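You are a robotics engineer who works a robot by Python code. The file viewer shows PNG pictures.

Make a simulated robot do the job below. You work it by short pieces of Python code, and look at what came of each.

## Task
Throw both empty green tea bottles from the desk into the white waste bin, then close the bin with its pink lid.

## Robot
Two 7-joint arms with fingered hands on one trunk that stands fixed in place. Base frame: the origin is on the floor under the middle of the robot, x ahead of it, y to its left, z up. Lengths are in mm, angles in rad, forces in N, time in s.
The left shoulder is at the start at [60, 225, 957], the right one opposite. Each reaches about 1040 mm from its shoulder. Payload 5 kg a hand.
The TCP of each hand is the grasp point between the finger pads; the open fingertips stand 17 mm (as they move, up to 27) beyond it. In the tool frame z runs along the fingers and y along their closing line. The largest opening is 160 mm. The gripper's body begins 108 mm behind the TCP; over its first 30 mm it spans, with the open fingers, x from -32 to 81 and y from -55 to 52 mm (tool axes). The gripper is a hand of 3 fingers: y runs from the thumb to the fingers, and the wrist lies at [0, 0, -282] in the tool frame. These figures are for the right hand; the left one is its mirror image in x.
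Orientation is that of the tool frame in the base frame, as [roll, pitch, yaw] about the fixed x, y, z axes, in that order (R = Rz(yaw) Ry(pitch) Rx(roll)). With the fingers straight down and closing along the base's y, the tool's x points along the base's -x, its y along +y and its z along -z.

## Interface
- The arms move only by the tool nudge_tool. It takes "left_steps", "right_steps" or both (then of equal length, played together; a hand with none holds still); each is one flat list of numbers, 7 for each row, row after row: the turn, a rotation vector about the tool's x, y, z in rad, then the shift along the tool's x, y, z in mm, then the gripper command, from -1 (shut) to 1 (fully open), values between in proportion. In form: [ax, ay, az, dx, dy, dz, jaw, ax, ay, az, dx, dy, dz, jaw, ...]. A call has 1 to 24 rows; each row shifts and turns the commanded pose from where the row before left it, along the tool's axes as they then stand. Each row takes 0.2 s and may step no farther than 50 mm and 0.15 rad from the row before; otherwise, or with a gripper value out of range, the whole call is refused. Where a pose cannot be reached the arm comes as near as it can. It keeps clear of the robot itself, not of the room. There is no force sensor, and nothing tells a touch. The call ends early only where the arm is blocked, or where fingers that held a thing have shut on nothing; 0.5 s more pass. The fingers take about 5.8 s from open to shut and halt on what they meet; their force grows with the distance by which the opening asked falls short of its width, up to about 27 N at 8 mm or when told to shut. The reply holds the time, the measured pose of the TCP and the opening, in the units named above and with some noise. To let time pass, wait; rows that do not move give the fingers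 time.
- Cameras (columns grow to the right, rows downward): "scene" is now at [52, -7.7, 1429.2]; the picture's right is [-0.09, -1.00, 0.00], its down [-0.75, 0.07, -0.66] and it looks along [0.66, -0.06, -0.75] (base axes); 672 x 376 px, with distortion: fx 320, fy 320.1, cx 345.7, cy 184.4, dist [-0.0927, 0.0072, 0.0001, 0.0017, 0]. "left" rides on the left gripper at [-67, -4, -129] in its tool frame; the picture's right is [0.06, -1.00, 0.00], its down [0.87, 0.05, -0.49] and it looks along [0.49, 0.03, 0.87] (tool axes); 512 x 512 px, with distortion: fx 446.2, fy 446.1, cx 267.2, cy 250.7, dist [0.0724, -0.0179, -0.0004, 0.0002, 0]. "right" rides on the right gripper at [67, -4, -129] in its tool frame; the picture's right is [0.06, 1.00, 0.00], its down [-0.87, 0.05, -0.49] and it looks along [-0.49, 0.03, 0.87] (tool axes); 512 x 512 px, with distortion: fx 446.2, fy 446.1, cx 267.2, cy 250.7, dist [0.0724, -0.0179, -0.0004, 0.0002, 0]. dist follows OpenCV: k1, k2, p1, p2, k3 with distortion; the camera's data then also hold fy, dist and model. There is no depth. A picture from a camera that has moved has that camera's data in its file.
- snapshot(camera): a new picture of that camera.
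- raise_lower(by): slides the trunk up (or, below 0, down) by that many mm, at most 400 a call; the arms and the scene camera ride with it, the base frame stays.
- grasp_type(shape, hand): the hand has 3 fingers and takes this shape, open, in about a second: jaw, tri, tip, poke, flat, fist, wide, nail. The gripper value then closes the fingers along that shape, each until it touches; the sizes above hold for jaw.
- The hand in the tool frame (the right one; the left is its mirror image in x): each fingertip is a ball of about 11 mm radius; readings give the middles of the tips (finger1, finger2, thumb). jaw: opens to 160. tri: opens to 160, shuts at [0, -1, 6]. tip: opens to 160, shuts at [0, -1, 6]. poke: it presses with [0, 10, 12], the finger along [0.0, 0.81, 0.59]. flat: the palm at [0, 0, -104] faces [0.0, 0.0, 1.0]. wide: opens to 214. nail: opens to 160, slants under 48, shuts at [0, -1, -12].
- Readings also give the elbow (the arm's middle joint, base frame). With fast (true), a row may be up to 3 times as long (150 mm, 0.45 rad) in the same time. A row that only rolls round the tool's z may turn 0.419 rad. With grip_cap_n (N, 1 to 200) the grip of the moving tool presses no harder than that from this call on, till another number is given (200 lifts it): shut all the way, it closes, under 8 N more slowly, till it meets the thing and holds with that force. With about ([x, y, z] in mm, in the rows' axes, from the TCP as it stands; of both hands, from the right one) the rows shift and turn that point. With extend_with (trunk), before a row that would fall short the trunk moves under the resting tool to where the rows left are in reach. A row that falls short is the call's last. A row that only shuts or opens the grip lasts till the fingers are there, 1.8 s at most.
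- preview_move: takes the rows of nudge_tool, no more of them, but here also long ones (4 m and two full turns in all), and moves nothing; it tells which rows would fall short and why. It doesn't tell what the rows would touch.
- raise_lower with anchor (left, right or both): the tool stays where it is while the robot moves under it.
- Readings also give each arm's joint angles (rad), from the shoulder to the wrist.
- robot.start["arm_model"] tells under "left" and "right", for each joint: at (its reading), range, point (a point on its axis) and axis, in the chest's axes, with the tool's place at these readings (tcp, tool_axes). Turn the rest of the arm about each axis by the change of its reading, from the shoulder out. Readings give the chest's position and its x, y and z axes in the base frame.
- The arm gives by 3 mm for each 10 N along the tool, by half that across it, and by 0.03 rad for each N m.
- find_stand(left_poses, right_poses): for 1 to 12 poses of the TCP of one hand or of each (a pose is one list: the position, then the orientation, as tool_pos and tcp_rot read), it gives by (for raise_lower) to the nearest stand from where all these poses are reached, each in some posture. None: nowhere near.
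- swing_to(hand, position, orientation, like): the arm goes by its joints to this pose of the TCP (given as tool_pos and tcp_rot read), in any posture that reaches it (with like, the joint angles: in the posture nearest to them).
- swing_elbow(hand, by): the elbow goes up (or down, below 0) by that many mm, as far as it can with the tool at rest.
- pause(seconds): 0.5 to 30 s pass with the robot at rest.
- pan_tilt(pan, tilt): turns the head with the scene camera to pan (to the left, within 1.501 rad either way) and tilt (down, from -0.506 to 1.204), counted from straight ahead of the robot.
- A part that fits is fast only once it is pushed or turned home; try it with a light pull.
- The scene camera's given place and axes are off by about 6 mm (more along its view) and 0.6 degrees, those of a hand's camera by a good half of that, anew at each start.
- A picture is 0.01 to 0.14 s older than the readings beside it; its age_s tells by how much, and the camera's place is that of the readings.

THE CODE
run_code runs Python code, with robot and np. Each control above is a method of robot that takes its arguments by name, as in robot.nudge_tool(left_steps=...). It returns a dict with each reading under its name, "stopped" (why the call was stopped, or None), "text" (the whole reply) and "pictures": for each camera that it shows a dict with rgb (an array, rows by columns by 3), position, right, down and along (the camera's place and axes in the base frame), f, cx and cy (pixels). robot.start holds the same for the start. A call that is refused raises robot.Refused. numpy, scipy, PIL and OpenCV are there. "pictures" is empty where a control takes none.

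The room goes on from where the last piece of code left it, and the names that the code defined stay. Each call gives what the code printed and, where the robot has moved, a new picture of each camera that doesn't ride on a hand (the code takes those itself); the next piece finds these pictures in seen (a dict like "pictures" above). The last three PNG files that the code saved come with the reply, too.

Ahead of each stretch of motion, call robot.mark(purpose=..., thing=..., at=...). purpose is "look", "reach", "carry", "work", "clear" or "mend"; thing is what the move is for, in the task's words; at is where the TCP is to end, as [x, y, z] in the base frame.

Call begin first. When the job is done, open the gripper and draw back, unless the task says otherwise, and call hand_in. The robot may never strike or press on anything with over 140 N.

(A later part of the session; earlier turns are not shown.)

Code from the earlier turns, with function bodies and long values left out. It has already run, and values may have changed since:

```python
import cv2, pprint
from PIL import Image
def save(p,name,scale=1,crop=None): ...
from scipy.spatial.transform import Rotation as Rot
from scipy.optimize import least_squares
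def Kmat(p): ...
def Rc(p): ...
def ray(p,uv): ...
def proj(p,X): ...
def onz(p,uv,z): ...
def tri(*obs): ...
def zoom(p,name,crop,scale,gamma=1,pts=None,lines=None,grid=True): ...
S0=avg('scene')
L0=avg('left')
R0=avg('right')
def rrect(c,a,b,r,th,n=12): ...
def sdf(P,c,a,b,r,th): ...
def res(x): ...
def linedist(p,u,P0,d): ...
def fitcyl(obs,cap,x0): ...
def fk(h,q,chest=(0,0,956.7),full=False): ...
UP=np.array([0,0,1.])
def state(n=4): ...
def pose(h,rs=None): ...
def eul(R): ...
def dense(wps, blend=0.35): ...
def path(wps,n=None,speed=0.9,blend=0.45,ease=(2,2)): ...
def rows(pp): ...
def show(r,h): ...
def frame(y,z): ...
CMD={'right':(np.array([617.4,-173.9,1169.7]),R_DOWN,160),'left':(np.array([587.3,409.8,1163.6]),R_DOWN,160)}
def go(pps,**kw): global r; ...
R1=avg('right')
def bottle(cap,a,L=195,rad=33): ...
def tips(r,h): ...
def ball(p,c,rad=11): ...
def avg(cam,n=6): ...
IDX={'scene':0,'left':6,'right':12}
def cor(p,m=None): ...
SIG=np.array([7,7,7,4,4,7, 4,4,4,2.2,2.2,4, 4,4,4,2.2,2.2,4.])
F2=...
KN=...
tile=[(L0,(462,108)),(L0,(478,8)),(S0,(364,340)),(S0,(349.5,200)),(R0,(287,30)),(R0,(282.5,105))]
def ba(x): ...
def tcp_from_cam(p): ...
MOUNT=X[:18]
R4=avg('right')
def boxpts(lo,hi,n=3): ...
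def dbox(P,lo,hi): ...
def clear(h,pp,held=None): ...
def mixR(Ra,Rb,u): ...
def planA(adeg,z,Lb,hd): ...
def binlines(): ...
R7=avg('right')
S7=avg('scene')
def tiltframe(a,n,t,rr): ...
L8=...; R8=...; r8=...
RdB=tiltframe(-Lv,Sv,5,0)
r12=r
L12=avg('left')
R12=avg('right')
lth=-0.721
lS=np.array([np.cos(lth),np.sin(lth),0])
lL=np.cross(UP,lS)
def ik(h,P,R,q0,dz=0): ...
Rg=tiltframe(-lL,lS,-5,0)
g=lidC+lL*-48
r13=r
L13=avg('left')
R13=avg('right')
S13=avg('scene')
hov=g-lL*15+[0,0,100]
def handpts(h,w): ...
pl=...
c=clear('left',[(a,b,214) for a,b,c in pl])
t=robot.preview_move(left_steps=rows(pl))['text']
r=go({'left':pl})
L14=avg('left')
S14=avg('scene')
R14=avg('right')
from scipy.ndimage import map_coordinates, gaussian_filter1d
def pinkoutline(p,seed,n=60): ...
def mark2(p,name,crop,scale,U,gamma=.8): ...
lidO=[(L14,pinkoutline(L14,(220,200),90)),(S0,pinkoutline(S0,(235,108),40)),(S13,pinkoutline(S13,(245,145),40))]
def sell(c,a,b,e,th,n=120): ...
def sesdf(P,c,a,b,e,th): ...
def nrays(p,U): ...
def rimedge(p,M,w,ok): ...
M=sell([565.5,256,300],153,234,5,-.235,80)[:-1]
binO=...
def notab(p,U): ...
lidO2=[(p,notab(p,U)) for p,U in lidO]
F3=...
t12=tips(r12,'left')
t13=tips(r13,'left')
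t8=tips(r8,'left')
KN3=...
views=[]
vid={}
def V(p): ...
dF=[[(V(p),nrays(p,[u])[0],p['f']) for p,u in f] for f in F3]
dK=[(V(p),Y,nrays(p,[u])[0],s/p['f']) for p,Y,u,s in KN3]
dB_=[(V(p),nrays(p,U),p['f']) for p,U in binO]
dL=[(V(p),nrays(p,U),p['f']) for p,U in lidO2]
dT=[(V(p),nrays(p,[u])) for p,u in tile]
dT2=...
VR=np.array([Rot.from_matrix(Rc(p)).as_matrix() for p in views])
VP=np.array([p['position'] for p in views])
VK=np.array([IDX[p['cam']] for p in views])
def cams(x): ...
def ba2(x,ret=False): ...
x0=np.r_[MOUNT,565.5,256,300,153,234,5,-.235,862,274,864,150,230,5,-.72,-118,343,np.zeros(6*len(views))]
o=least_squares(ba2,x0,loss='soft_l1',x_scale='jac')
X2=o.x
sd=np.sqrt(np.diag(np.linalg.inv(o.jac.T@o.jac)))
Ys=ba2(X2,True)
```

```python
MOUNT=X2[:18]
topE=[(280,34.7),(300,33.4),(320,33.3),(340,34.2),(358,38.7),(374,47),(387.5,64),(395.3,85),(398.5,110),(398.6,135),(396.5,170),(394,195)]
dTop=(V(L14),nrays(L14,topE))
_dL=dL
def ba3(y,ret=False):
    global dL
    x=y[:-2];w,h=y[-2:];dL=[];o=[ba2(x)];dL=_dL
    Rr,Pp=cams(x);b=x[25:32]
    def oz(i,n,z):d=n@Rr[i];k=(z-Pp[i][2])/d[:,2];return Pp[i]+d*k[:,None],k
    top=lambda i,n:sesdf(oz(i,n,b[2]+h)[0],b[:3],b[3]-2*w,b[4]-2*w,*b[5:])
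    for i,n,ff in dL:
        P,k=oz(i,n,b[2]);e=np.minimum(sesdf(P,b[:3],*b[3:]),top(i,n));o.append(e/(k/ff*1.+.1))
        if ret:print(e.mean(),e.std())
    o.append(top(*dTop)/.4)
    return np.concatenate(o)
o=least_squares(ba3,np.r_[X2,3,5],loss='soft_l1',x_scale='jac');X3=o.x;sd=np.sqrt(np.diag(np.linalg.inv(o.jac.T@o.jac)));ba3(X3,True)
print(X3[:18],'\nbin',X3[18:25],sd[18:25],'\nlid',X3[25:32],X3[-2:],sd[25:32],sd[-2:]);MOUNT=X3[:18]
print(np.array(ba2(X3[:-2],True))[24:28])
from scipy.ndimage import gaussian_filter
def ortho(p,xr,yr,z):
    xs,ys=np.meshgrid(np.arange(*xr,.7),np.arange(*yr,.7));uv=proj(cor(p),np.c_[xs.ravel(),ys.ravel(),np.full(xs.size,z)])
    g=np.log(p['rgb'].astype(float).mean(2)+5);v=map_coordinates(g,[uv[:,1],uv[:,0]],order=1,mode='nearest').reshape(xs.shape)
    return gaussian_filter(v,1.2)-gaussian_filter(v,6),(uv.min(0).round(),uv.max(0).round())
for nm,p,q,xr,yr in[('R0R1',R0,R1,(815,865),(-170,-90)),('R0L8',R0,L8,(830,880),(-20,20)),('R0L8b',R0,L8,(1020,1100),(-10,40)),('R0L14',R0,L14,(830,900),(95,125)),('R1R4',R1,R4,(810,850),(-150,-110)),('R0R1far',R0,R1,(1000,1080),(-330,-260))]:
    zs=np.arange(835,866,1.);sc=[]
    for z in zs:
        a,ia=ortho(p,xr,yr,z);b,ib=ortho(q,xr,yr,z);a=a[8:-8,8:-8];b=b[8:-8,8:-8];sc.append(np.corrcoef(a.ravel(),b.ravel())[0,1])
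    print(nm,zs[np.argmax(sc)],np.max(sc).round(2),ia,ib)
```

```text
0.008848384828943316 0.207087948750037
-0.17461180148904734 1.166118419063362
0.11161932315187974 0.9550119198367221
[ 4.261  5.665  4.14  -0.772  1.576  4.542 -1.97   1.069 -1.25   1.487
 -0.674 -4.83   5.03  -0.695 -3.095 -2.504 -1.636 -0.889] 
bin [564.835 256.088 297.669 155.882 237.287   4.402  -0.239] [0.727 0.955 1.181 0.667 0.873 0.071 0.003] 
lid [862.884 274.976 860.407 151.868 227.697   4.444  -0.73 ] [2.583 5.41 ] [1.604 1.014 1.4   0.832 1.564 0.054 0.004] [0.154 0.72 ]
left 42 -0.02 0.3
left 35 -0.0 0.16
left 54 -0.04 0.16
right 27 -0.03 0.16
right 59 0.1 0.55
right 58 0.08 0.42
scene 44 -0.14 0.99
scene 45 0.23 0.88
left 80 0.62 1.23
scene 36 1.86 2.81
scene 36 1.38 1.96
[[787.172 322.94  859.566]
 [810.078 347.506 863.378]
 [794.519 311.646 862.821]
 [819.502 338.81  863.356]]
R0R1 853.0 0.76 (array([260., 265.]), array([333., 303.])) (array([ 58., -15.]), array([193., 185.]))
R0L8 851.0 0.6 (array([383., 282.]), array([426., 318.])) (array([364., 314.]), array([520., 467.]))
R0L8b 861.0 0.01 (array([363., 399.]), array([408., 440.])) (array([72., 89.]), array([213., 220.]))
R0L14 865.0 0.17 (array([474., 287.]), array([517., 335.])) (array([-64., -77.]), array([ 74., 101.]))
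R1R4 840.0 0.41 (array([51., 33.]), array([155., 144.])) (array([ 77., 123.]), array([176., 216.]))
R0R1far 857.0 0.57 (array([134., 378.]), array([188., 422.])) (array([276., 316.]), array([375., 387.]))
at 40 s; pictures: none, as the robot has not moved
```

```python
lth=X3[31];lS=np.array([np.cos(lth),np.sin(lth),0]);lL=np.cross(UP,lS);lidC=X3[25:28].copy()
Rg=tiltframe(-lL,lS,-7.5,0);g=lidC-40*lL;g[2]=868
W=lambda mm:mm*160/214
robot.mark(purpose='reach',thing='pink lid',at=g.tolist())
pl=path([CMD['left'],(g+[0,0,28],Rg,W(168))],n=6,ease=(1,2));pl=[pl[0]]+[(a,b,W(168)) for a,b,c in pl[1:]]
t=robot.preview_move(left_steps=rows(pl+[(g-[0,0,10],Rg,W(168))]))['text'];print(t)
assert t.startswith('every row')
r=go({'left':pl});r15=r;print(tips(r,'left'))
L15=avg('left');S15=avg('scene')
def lidlines(x): return [sell(x[25:28],*x[28:32]),sell(x[25:28]+[0,0,x[-1]],x[28]-2*x[-2],x[29]-2*x[-2],*x[30:32])]
zoom(cor(L15),'a.png',(0,0,512,512),2,0.8,lines=lidlines(X3)+[ball(L15,c) for c in tips(r,'left')])
```

```text
every row is in reach
left fingertips at the last pose, as now bent (base frame): [[913.0, 154.0, 868.0], [933.0, 175.0, 873.0], [746.0, 323.0, 874.0]]
None t 41.5 chest [0.9, -0.9, 1106.2]
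  left tool_pos [834.6, 244.1, 896.5]
  left tcp_rot [3.14, -0.125, 0.842]
  left grip_width 174.0
  left fingertips [[-15.0, 95.0, 3.7], [15.1, 94.9, 3.5], [-0.1, -95.9, 2.5]]
  left joint angles [-0.042, 1.297, -0.017, 0.407, -0.935, 1.656, -1.133]
  left elbow [455.7, 233.7, 1177.4]
  err [-1.619 -1.06   0.5  ] [-0.005  0.003  0.001]
[[895.855 170.056 891.109]
 [915.653 192.383 895.06 ]
 [763.218 308.137 893.855]]
at 42 s; pictures: scene, a.png
```

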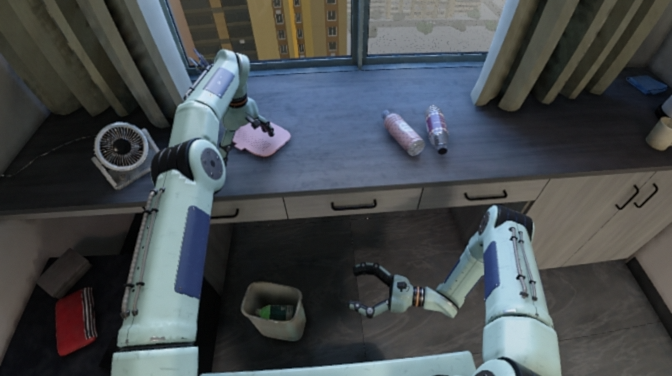

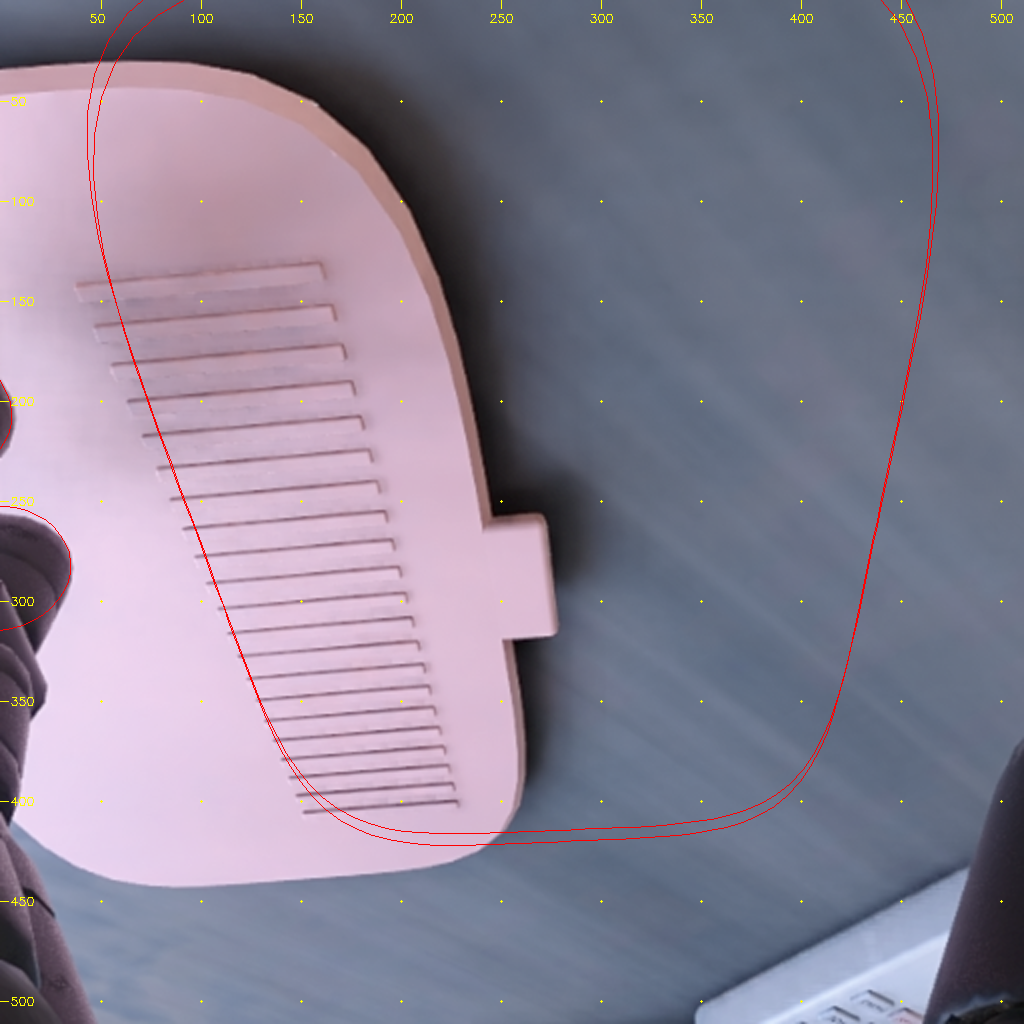

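```python
print(r15['text'][:60],r15['stopped'])
L16=avg('left');S16=avg('scene');R16=avg('right')
print(np.abs(L16['rgb'].astype(float)-L15['rgb']).mean(),np.abs(R16['rgb'][230:].astype(float)-R14['rgb'][230:]).mean())
La,Lb,Le,Lw,Lh=X3[28],X3[29],X3[30],X3[-2],X3[-1]
def onzs(p,U,z):
    d=nrays(p,U)@Rc(p);return p['position']+d*((z-p['position'][2])/d[:,2])[:,None]
U=pinkoutline(L16,(150,100),150);U=U[(U[:,0]>45)&~((U[:,1]>250)&(U[:,1]<325))]
c16=cor(L16)
def lres(x,c=c16,U=U):
    return np.minimum(sesdf(onzs(c,U,x[2]),x[:3],La,Lb,Le,x[3]),sesdf(onzs(c,U,x[2]+Lh),x[:3],La-2*Lw,Lb-2*Lw,Le,x[3]))
o=least_squares(lres,[940,230,860,-.73]);print(o.x,o.fun.std());lid2=o.x
print(onzs(c16,[(272.5,258),(278,317),(246,258),(251,319.5)],863.5))
Y=X3.copy();Y[25:28]=lid2[:3];Y[31]=lid2[3]
zoom(cor(S16),'a.png',(60,60,480,220),4,0.8,lines=lidlines(Y)[:1])
zoom(cor(S14),'b.png',(60,60,480,220),4,0.8)
zoom(cor(R16),'c.png',(150,200,360,500),3,0.8,lines=[sell(X3[18:21],*X3[21:25])])
```

```text
time_s: 41.5
left_tool_pos: [834.6, 244.1, 896.5]
left_tcp_r None
1.7344195048014324 0.6641363770685579
[936.463 229.858 858.96   -0.685] 0.27769174587036266
[[856.628 271.506 863.5  ]
 [880.331 298.975 863.5  ]
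 [864.739 263.184 863.5  ]
 [890.711 290.727 863.5  ]]
at 42 s; pictures: a.png, b.png, c.png
```

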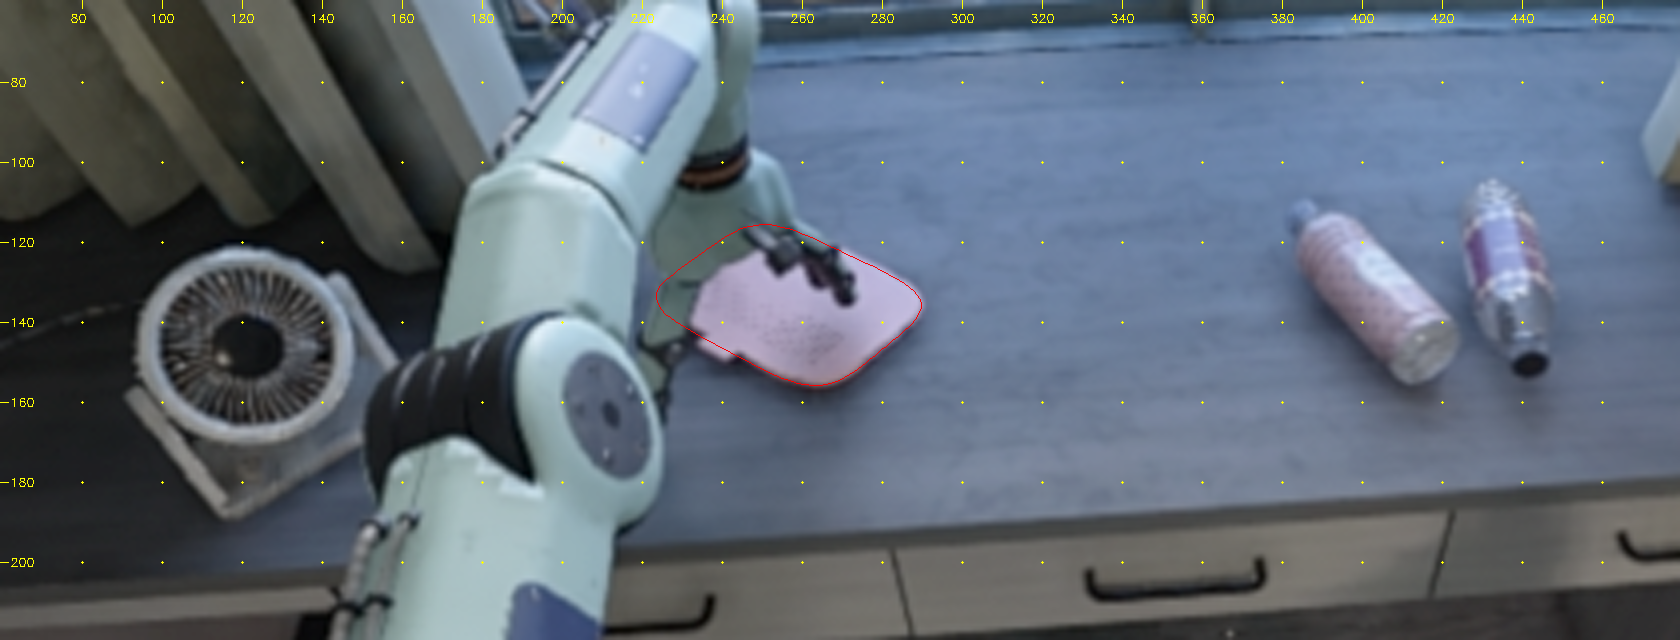

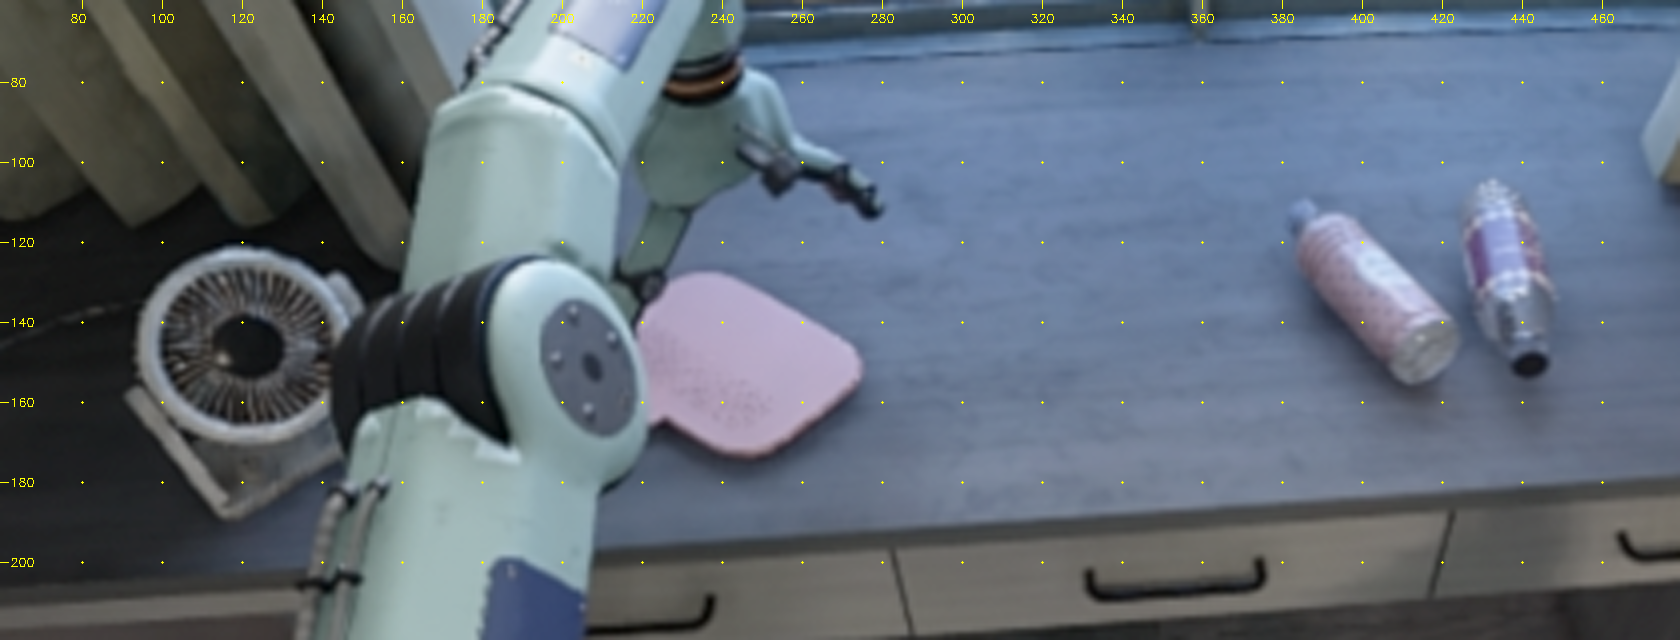

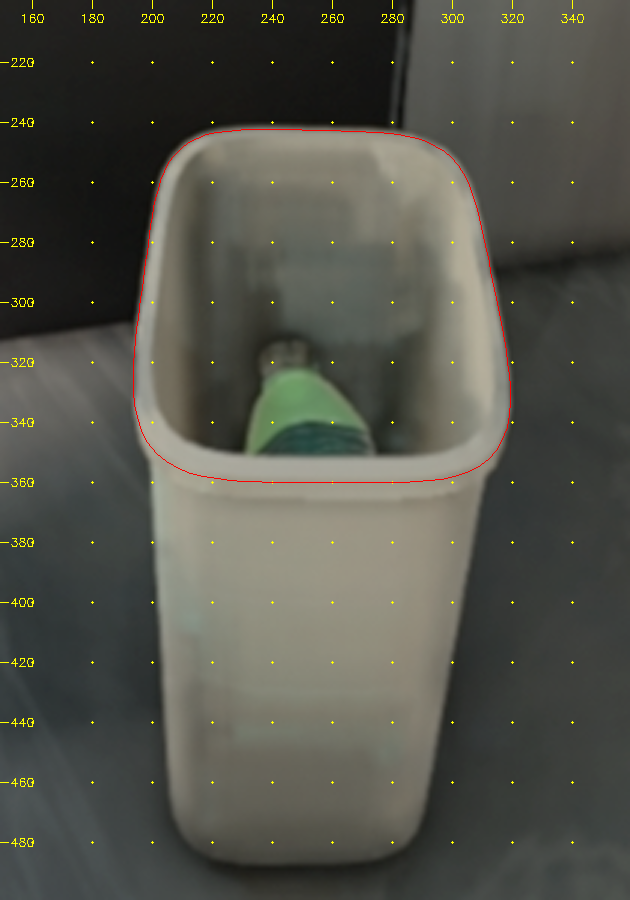

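```python
f0=np.array([-15,95,3.7]);cp=np.array([890,229,872.])
p1=cp-Rg@f0;w=CMD['left'][2];p2=p1+[-133,0,0]
pl=path([CMD['left'],(p1+[0,0,17],Rg,w),(p1,Rg,w)],n=7,ease=(1,4))
t=robot.preview_move(left_steps=rows(pl+[(p2,Rg,w)]))['text'];print(t,p1)
assert t.startswith('every row')
robot.mark(purpose='mend',thing='pink lid',at=p2.tolist())
r=go({'left':pl});print(tips(r,'left'))
L17=avg('left');print(tcp_from_cam(L17)[0]-p1,fk('left',r['left_joint angles'],(0,0,1106.7))[0]-p1)
zoom(cor(L17),'a.png',(0,0,512,512),2,0.8,lines=lidlines(Y)[:1])
```

```text
every row is in reach
left fingertips at the last pose, as now bent (base frame): [[757.0, 229.0, 874.0], [777.0, 251.0, 877.0], [624.0, 367.0, 876.0]] [828.78  303.055 877.626]
None t 43.6 chest [0.7, -0.9, 1106.2]
  left tool_pos [828.2, 303.0, 879.5]
  left tcp_rot [3.133, -0.129, 0.841]
  left grip_width 163.5
  left fingertips [[-15.1, 95.1, 4.2], [14.6, 95.5, 4.6], [-0.6, -95.3, 3.5]]
  left joint angles [0.042, 1.213, 0.0, 0.572, -0.899, 1.506, -1.107]
  left elbow [446.9, 273.2, 1198.4]
  err [-0.58  -0.055  1.874] [-0.007 -0.005 -0.001]
[[889.41  228.737 874.203]
 [909.381 250.458 877.63 ]
 [757.171 366.486 875.14 ]]
[-0.771  0.785  0.702] [-0.11   0.496  2.323]
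at 44 s; pictures: scene, a.png
```

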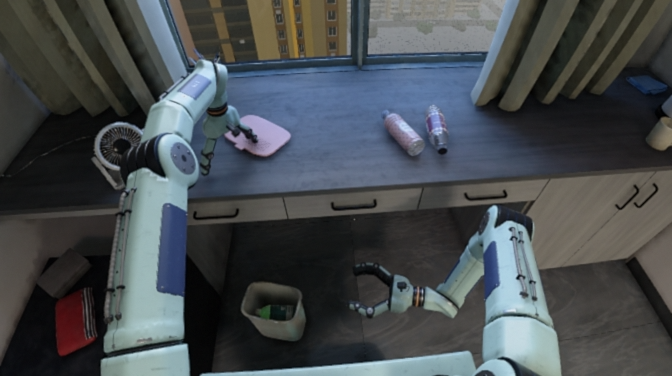

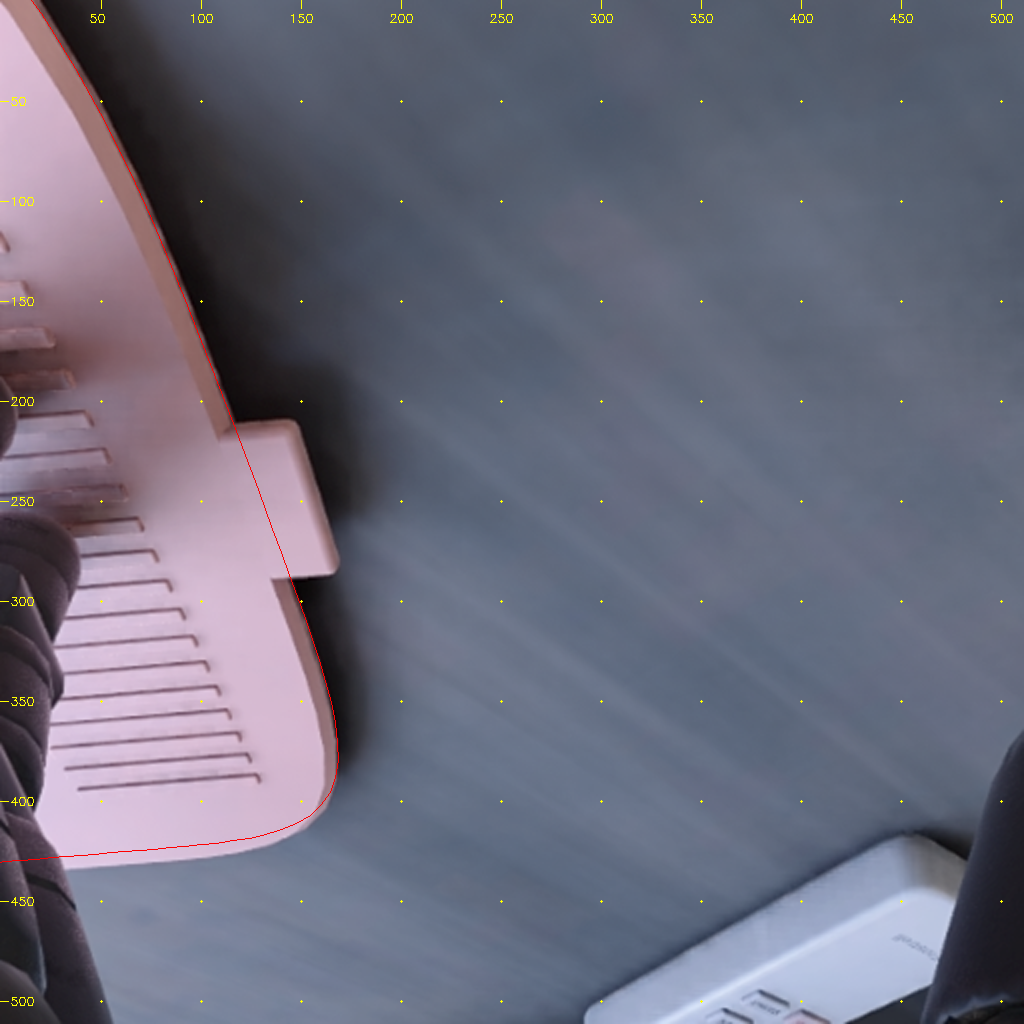

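```python
p2=p1+[-133,0,-1]
pl=path([(p1+[0,0,-1],Rg,w),(p2,Rg,w)],n=9,ease=(3,2));pl[0]=CMD['left']
r=go({'left':pl});print(tips(r,'left'))
L18=avg('left');S18=avg('scene')
Y[25]-=133
zoom(cor(L18),'a.png',(0,0,512,512),2,0.8,lines=lidlines(Y)[:1])
```

```text
None t 45.8 chest [-0.8, 0.4, 1108.0]
  left tool_pos [695.2, 303.1, 878.9]
  left tcp_rot [3.13, -0.133, 0.847]
  left grip_width 165.0
  left fingertips [[-15.5, 93.7, 3.8], [14.6, 95.5, 4.6], [-0.6, -95.3, 3.5]]
  left joint angles [0.087, 0.782, 0.054, 1.471, -0.911, 1.012, -0.648]
  left elbow [371.0, 337.4, 1340.6]
  err [-0.58   0.045  2.274] [-0.006 -0.01   0.004]
[[755.502 229.782 874.155]
 [776.683 251.016 877.374]
 [623.838 366.192 874.257]]
at 46 s; pictures: scene, a.png
```

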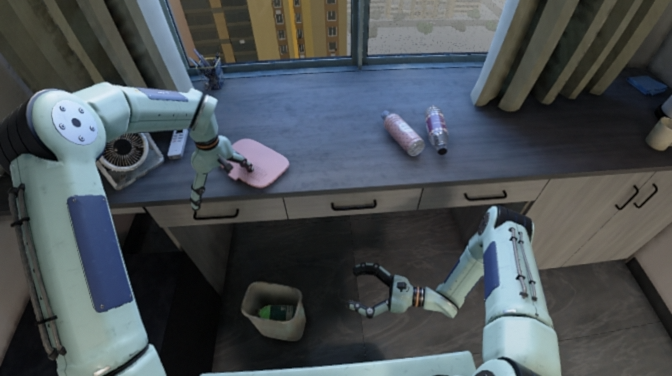

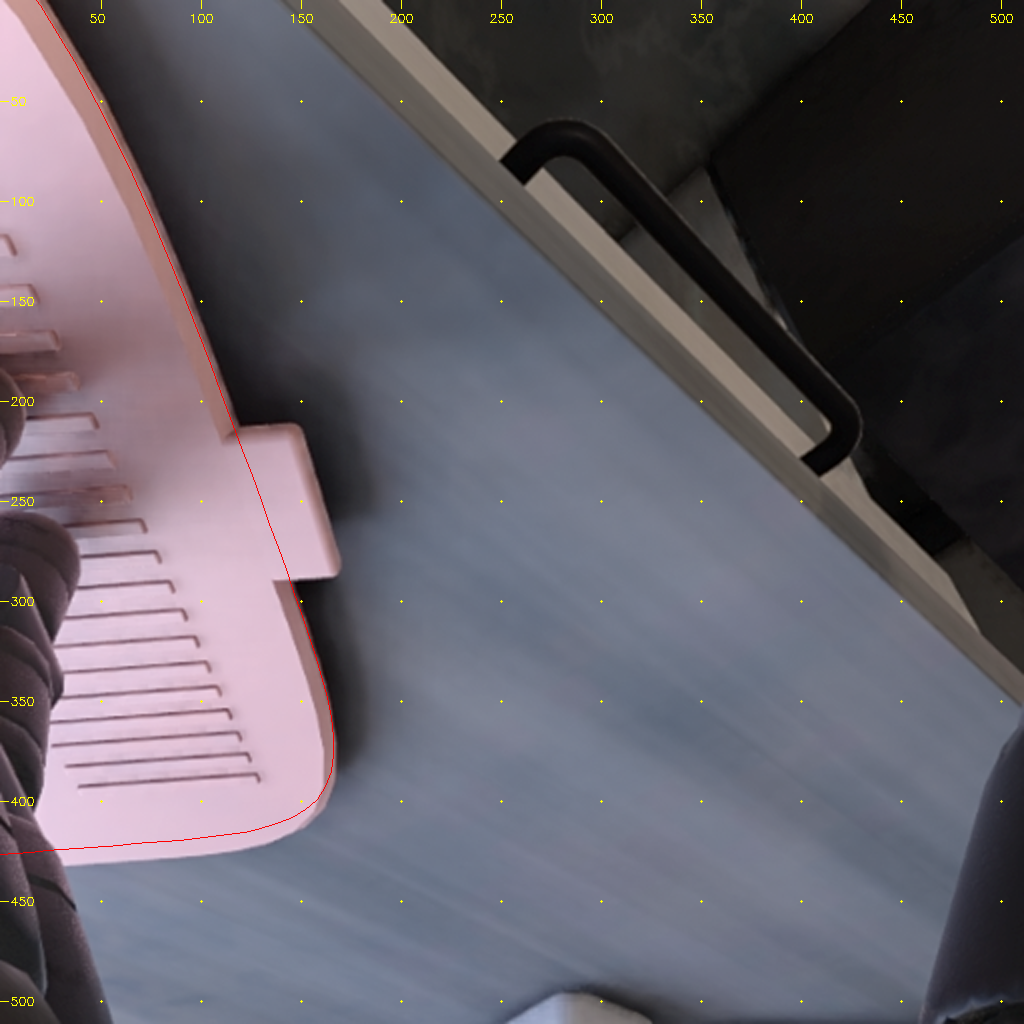

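```python
lth=-0.69;lS=np.array([np.cos(lth),np.sin(lth),0]);lL=np.cross(UP,lS);lidC=np.array([803,230.3,859.5])
Rg=frame(lS,-UP);g=lidC-6*lS;g[2]=867
P,R,w=CMD['left']
pl=path([CMD['left'],(P+[6,-4,26],R,W(184)),(g+[0,0,26],Rg,W(184))],n=8,ease=(2,2))
t=robot.preview_move(left_steps=rows(pl+[(g-[0,0,5],Rg,W(184))]))['text'];print(t)
assert t.startswith('every row')
robot.mark(purpose='reach',thing='pink lid',at=g.tolist())
r=go({'left':pl});r19=r;print(tips(r,'left'))
L19=avg('left');S19=avg('scene')
zoom(cor(L19),'a.png',(0,0,512,512),2,0.8,lines=lidlines(Y)+[ball(L19,c) for c in tips(r,'left')])
```

```text
every row is in reach
left fingertips at the last pose, as now bent (base frame): [[861.0, 163.0, 859.0], [881.0, 185.0, 859.0], [724.0, 295.0, 860.0]]
None t 47.8 chest [-0.5, 0.5, 1108.0]
  left tool_pos [798.3, 232.9, 892.5]
  left tcp_rot [-3.141, -0.001, 0.881]
  left grip_width 182.9
  left fingertips [[-14.6, 103.0, -0.5], [15.0, 103.1, -0.8], [-0.7, -104.2, -3.2]]
  left joint angles [-0.003, 1.18, 0.054, 0.642, -0.89, 1.611, -1.047]
  left elbow [448.4, 262.6, 1217.7]
  err [-0.073 -1.219 -0.5  ] [ 0.001 -0.     0.   ]
[[868.46  156.09  892.924]
 [887.374 178.859 893.254]
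 [717.477 298.667 895.761]]
at 48 s; pictures: scene, a.png
```

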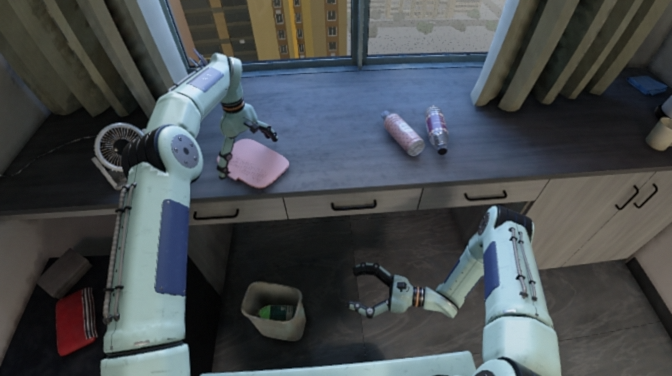

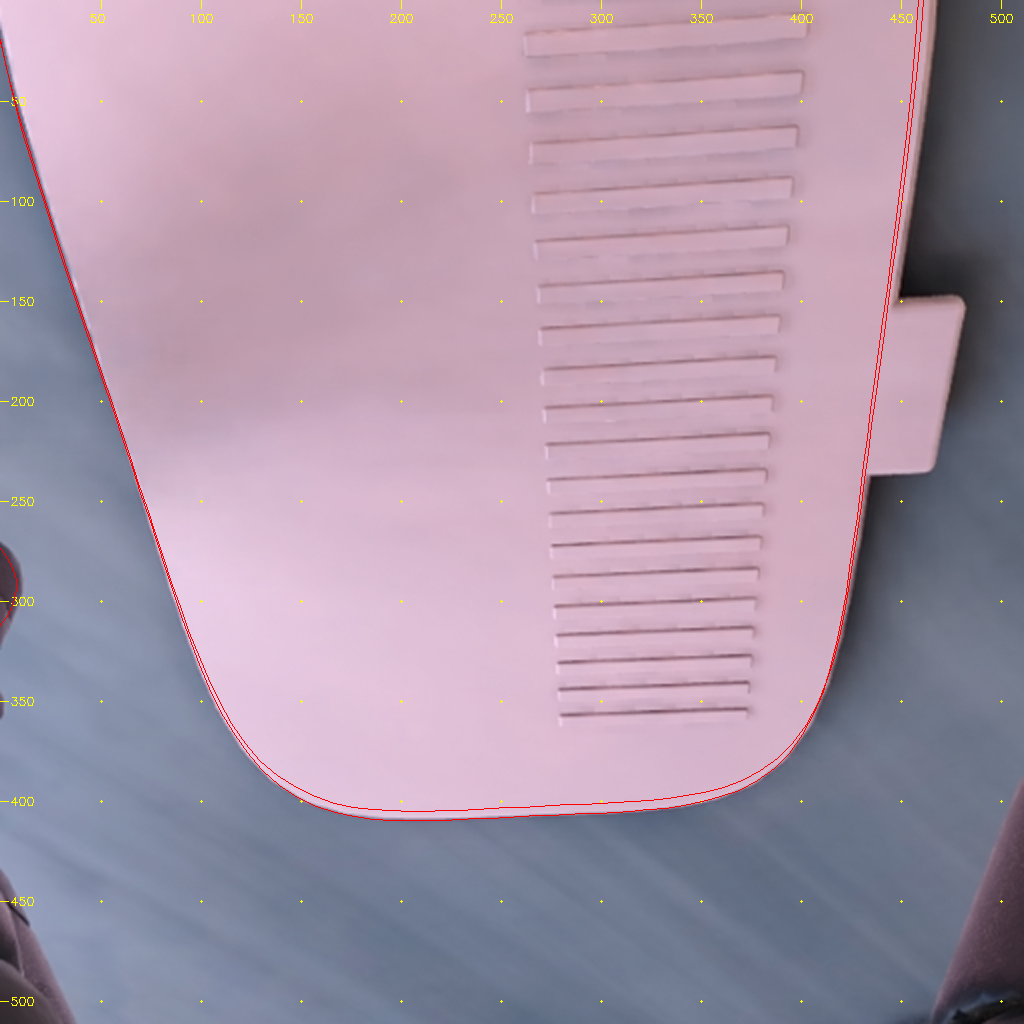

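```python
c19=cor(L19);U=pinkoutline(L19,(200,200),200);U=U[(U[:,1]>4)&(U[:,0]>4)&~((U[:,0]>400)&(U[:,1]>140)&(U[:,1]<245))]
o=least_squares(lambda x:lres(x,c19,U),[803,230,860,-.69]);print(o.x,o.fun.std());lid3=o.x
lth=lid3[3];lS=np.array([np.cos(lth),np.sin(lth),0]);lL=np.cross(UP,lS)
tab=onzs(c19,[(481.5,149),(466,235),(445,152),(433,237)],lid3[2]+4);print((tab-lid3[:3])@np.c_[lS,lL]);print(tcp_from_cam(L19)[0])
Rg=frame(lS,-UP);g=lid3[:3]-6.5*lS;g[2]=868
pl=path([CMD['left'],(g,Rg,W(184))],n=4,ease=(1,2))
r=go({'left':pl});print(tips(r,'left'))
L20=avg('left');U=pinkoutline(L20,(200,200),200);U=U[(U[:,1]>4)&(U[:,0]>4)&(U[:,0]<506)&~((U[:,0]>400)&(U[:,1]>160)&(U[:,1]<290))]
o=least_squares(lambda x:lres(x,cor(L20),U),lid3);print(o.x,o.fun.std())
if np.linalg.norm(o.x[:2]-lid3[:2])<5:
    r=go({'left':[CMD['left'],(g,Rg,W(145))]},grip_cap_n=20);print(tips(r,'left'));r21=r
L21=avg('left')
zoom(cor(L21),'a.png',(0,0,512,512),2,0.8)
```

```text
[801.716 229.155 860.269  -0.699] 0.14376621267504386
[[-86.225 -17.173]
 [-86.647  17.963]
 [-73.435 -16.91 ]
 [-73.76   18.159]]
[796.679 233.48  893.242]
None t 49.1 chest [-0.5, 0.4, 1108.0]
  left tool_pos [796.1, 234.2, 869.1]
  left tcp_rot [-3.139, 0.0, 0.872]
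  left grip_width 182.9
  left fingertips [[-14.6, 103.0, -0.5], [15.0, 103.1, -0.8], [-0.7, -104.2, -3.2]]
  left joint angles [0.009, 1.194, 0.061, 0.684, -0.878, 1.543, -1.014]
  left elbow [449.4, 267.5, 1211.9]
  err [-0.639  0.863  1.1  ] [0.002 0.002 0.   ]
[[865.567 156.762 869.333]
 [884.686 179.359 869.633]
 [715.879 300.69  872.57 ]]
[802.871 230.683 859.48   -0.702] 0.14441752323946472
None t 50.6 chest [-0.7, 0.4, 1108.1]
  left tool_pos [796.0, 233.1, 870.5]
  left tcp_rot [-3.138, 0.0, 0.872]
  left grip_width 156.4
  left fingertips [[-14.6, 87.1, 6.9], [15.1, 85.8, 5.8], [0.0, -92.1, 5.7]]
  left joint angles [0.007, 1.194, 0.059, 0.677, -0.88, 1.55, -1.018]
  left elbow [449.4, 267.5, 1211.9]
  err [-0.739 -0.237  2.5  ] [0.002 0.003 0.   ]
[[853.274 165.907 863.287]
 [871.387 189.48  864.392]
 [725.471 292.36  865.131]]
at 51 s; pictures: scene, a.png
```

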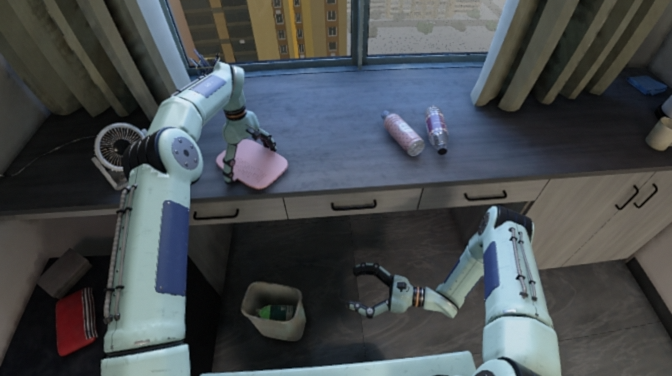

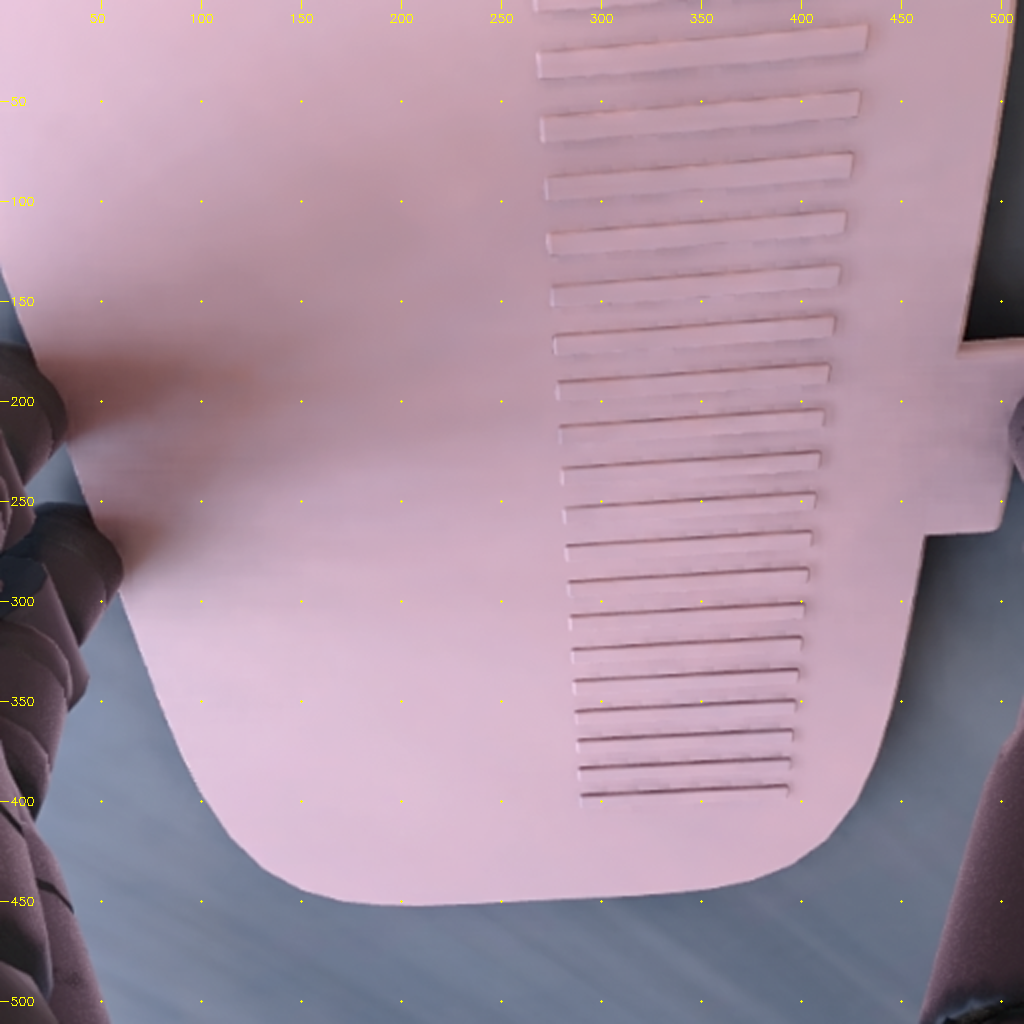

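```python
robot.mark(purpose='carry',thing='pink lid',at=[556,258,308])
w=CMD['left'][2]
pl=[CMD['left']]+[(g+[-dx,0,dz],Rg,w) for dx,dz in((0,5),(0,12),(0,20),(1,30),(4,42),(10,52))]
r=go({'left':pl});r22=r
L22=avg('left');S22=avg('scene')
zoom(cor(L22),'a.png',(0,0,512,512),2,0.8)
zoom(cor(S22),'b.png',(190,100,320,210),8,0.8)
```

```text
stopped in row 5 (left hand): the held thing left the tool; the commanded pose is now the measured one t 51.9 chest [-0.8, 0.4, 1108.1]
  left tool_pos [796.0, 233.3, 903.3]
  left tcp_rot [3.139, -0.001, 0.874]
  left grip_width 141.0
  left fingertips [[-15.4, 82.0, 7.3], [15.6, 80.8, 7.6], [0.4, -84.2, 5.5]]
  left joint angles [-0.01, 1.155, 0.049, 0.672, -0.885, 1.604, -1.047]
  left elbow [441.0, 264.2, 1227.2]
  err [  9.261  -0.037 -16.7  ] [-0.001 -0.003  0.002]
at 52 s; pictures: scene, a.png, b.png
```

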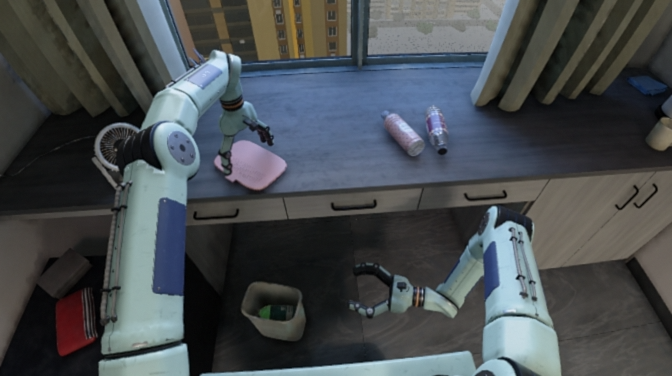

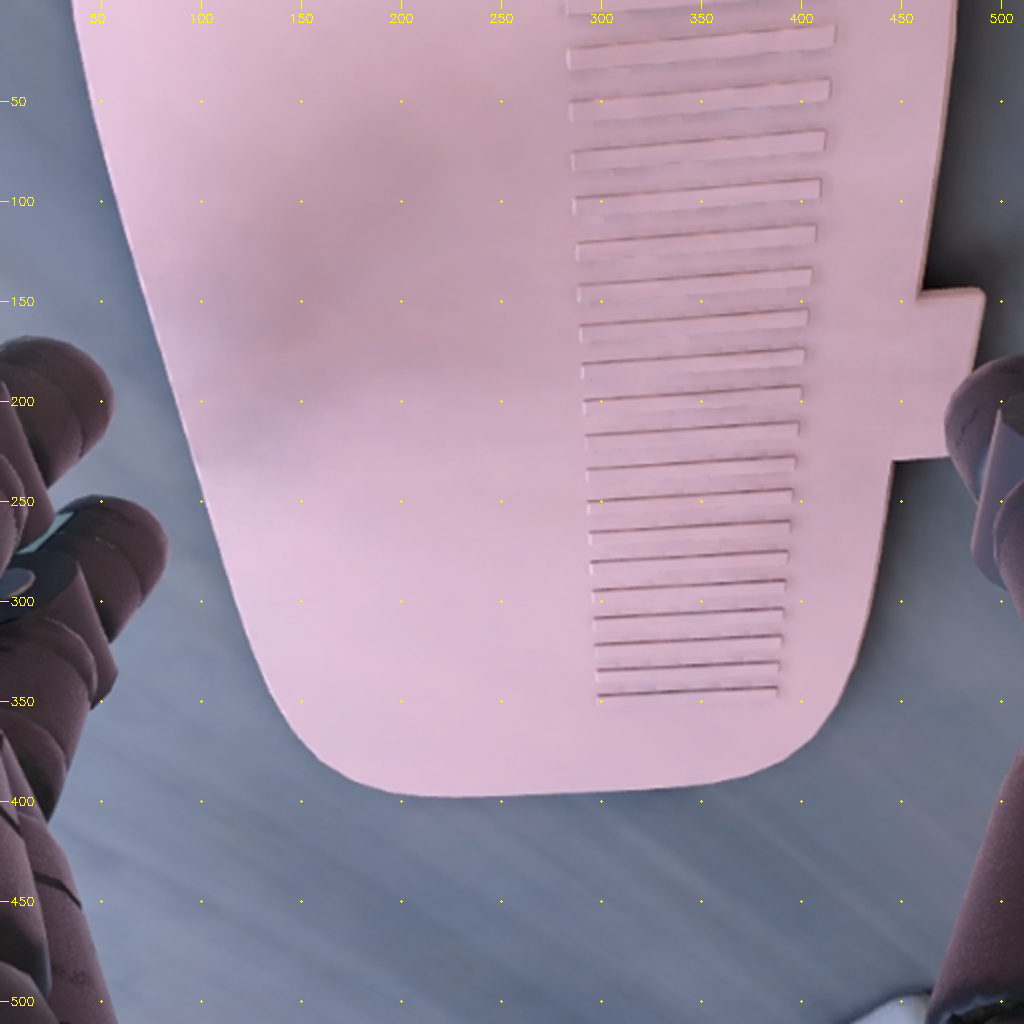

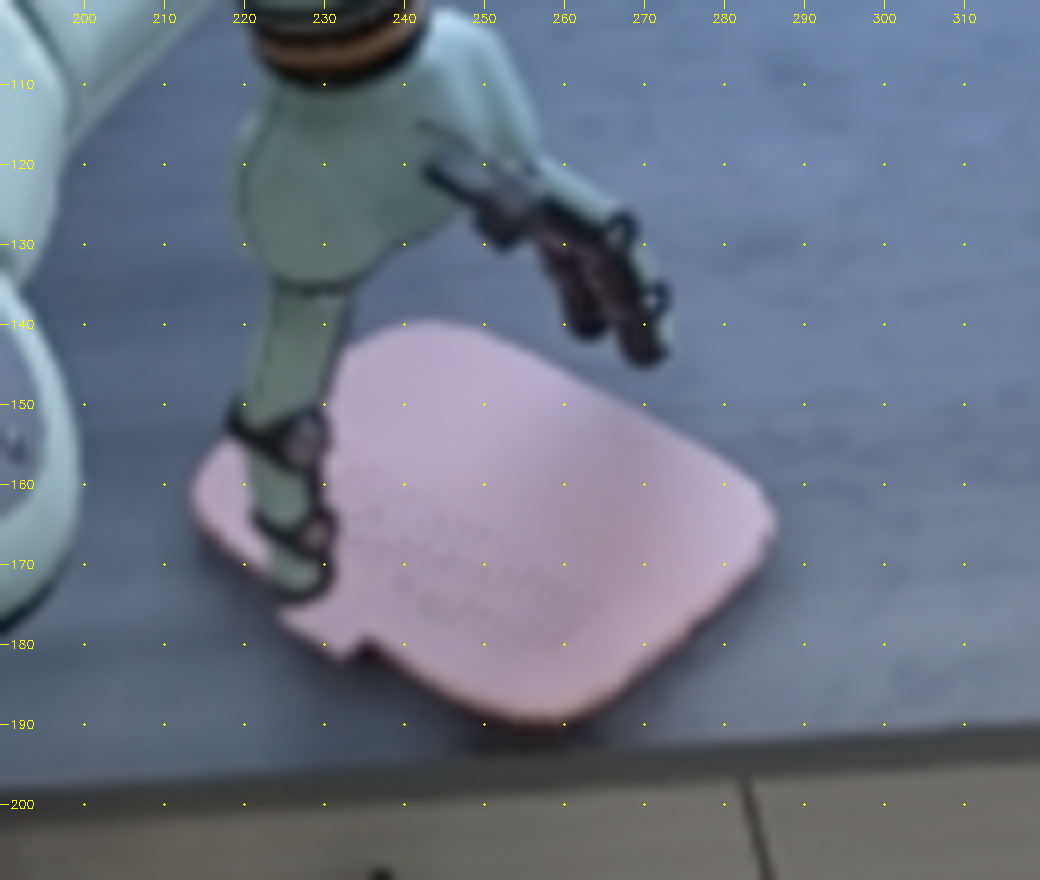

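```python
CMD['left']=(np.array(r['left_tool_pos']),Rot.from_euler('xyz',r['left_tcp_rot']).as_matrix(),W(145))
def toolcam(p):
    P,Rt=tcp_from_cam(p);c=cor(p);q=dict(c);q['position']=Rt.T@(c['position']-P)
    for k in('right','down','along'):q[k]=Rt.T@c[k]
    return q
def outl(p,excl,seed=(200,200)):
    U=pinkoutline(p,seed,260);k=(U.min(1)>4)&(U.max(1)<506)
    for a,b,c,d in excl:k&=~((U[:,0]>a)&(U[:,0]<c)&(U[:,1]>b)&(U[:,1]<d))
    return U[k]
U21=outl(L21,[(400,160,512,280),(0,160,90,310)]);U22=outl(L22,[(400,135,512,240)])
for p,U in((L21,U21),(L22,U22)):
    o=least_squares(lambda x:lres(x,cor(p),U),lid3);P,Rt=tcp_from_cam(p);print(o.x,o.fun.std(),'in tool',Rt.T@(o.x[:3]-P),P)
lid4=o.x
zoom(L21,'a.png',(400,140,512,290),7,0.7)
zoom(L18,'b.png',(80,170,190,310),7,1.3)
zoom(L20,'c.png',(400,140,512,290),7,0.7)
print(tri((cor(L16),(275.3,316.5)),(cor(L17),(165,286.5))),tri((cor(L16),(250.3,319.3)),(cor(L17),(135,288.5))),tri((cor(L16),(240.5,263)),(cor(L17),(108.5,219))),tri((cor(L16),(151,405.5)),(cor(L17),(38.5,394))))
```

```text
[786.469 203.385 886.255  -0.669] 14.282451350594949 in tool [-28.838  12.369 -16.342] [795.394 233.51  869.991]
[784.47  230.966 870.933  -0.636] 6.722315566765009 in tool [-10.116  -5.362  31.088] [794.971 235.224 902.065]
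(array([882.685, 299.494, 861.343]), [array([-0.1,  0.3]), array([ 0.1, -0.4])]) (array([891.685, 291.165, 862.243]), [array([ 0. , -0.2]), array([-0.1,  0.2])]) (array([870.461, 264.885, 860.842]), [array([-0.2,  0.7]), array([ 0.3, -0.9])]) (array([980.608, 296.981, 863.428]), [array([-0. ,  0.2]), array([ 0.1, -0.2])])
at 52 s; pictures: a.png, b.png, c.png
```

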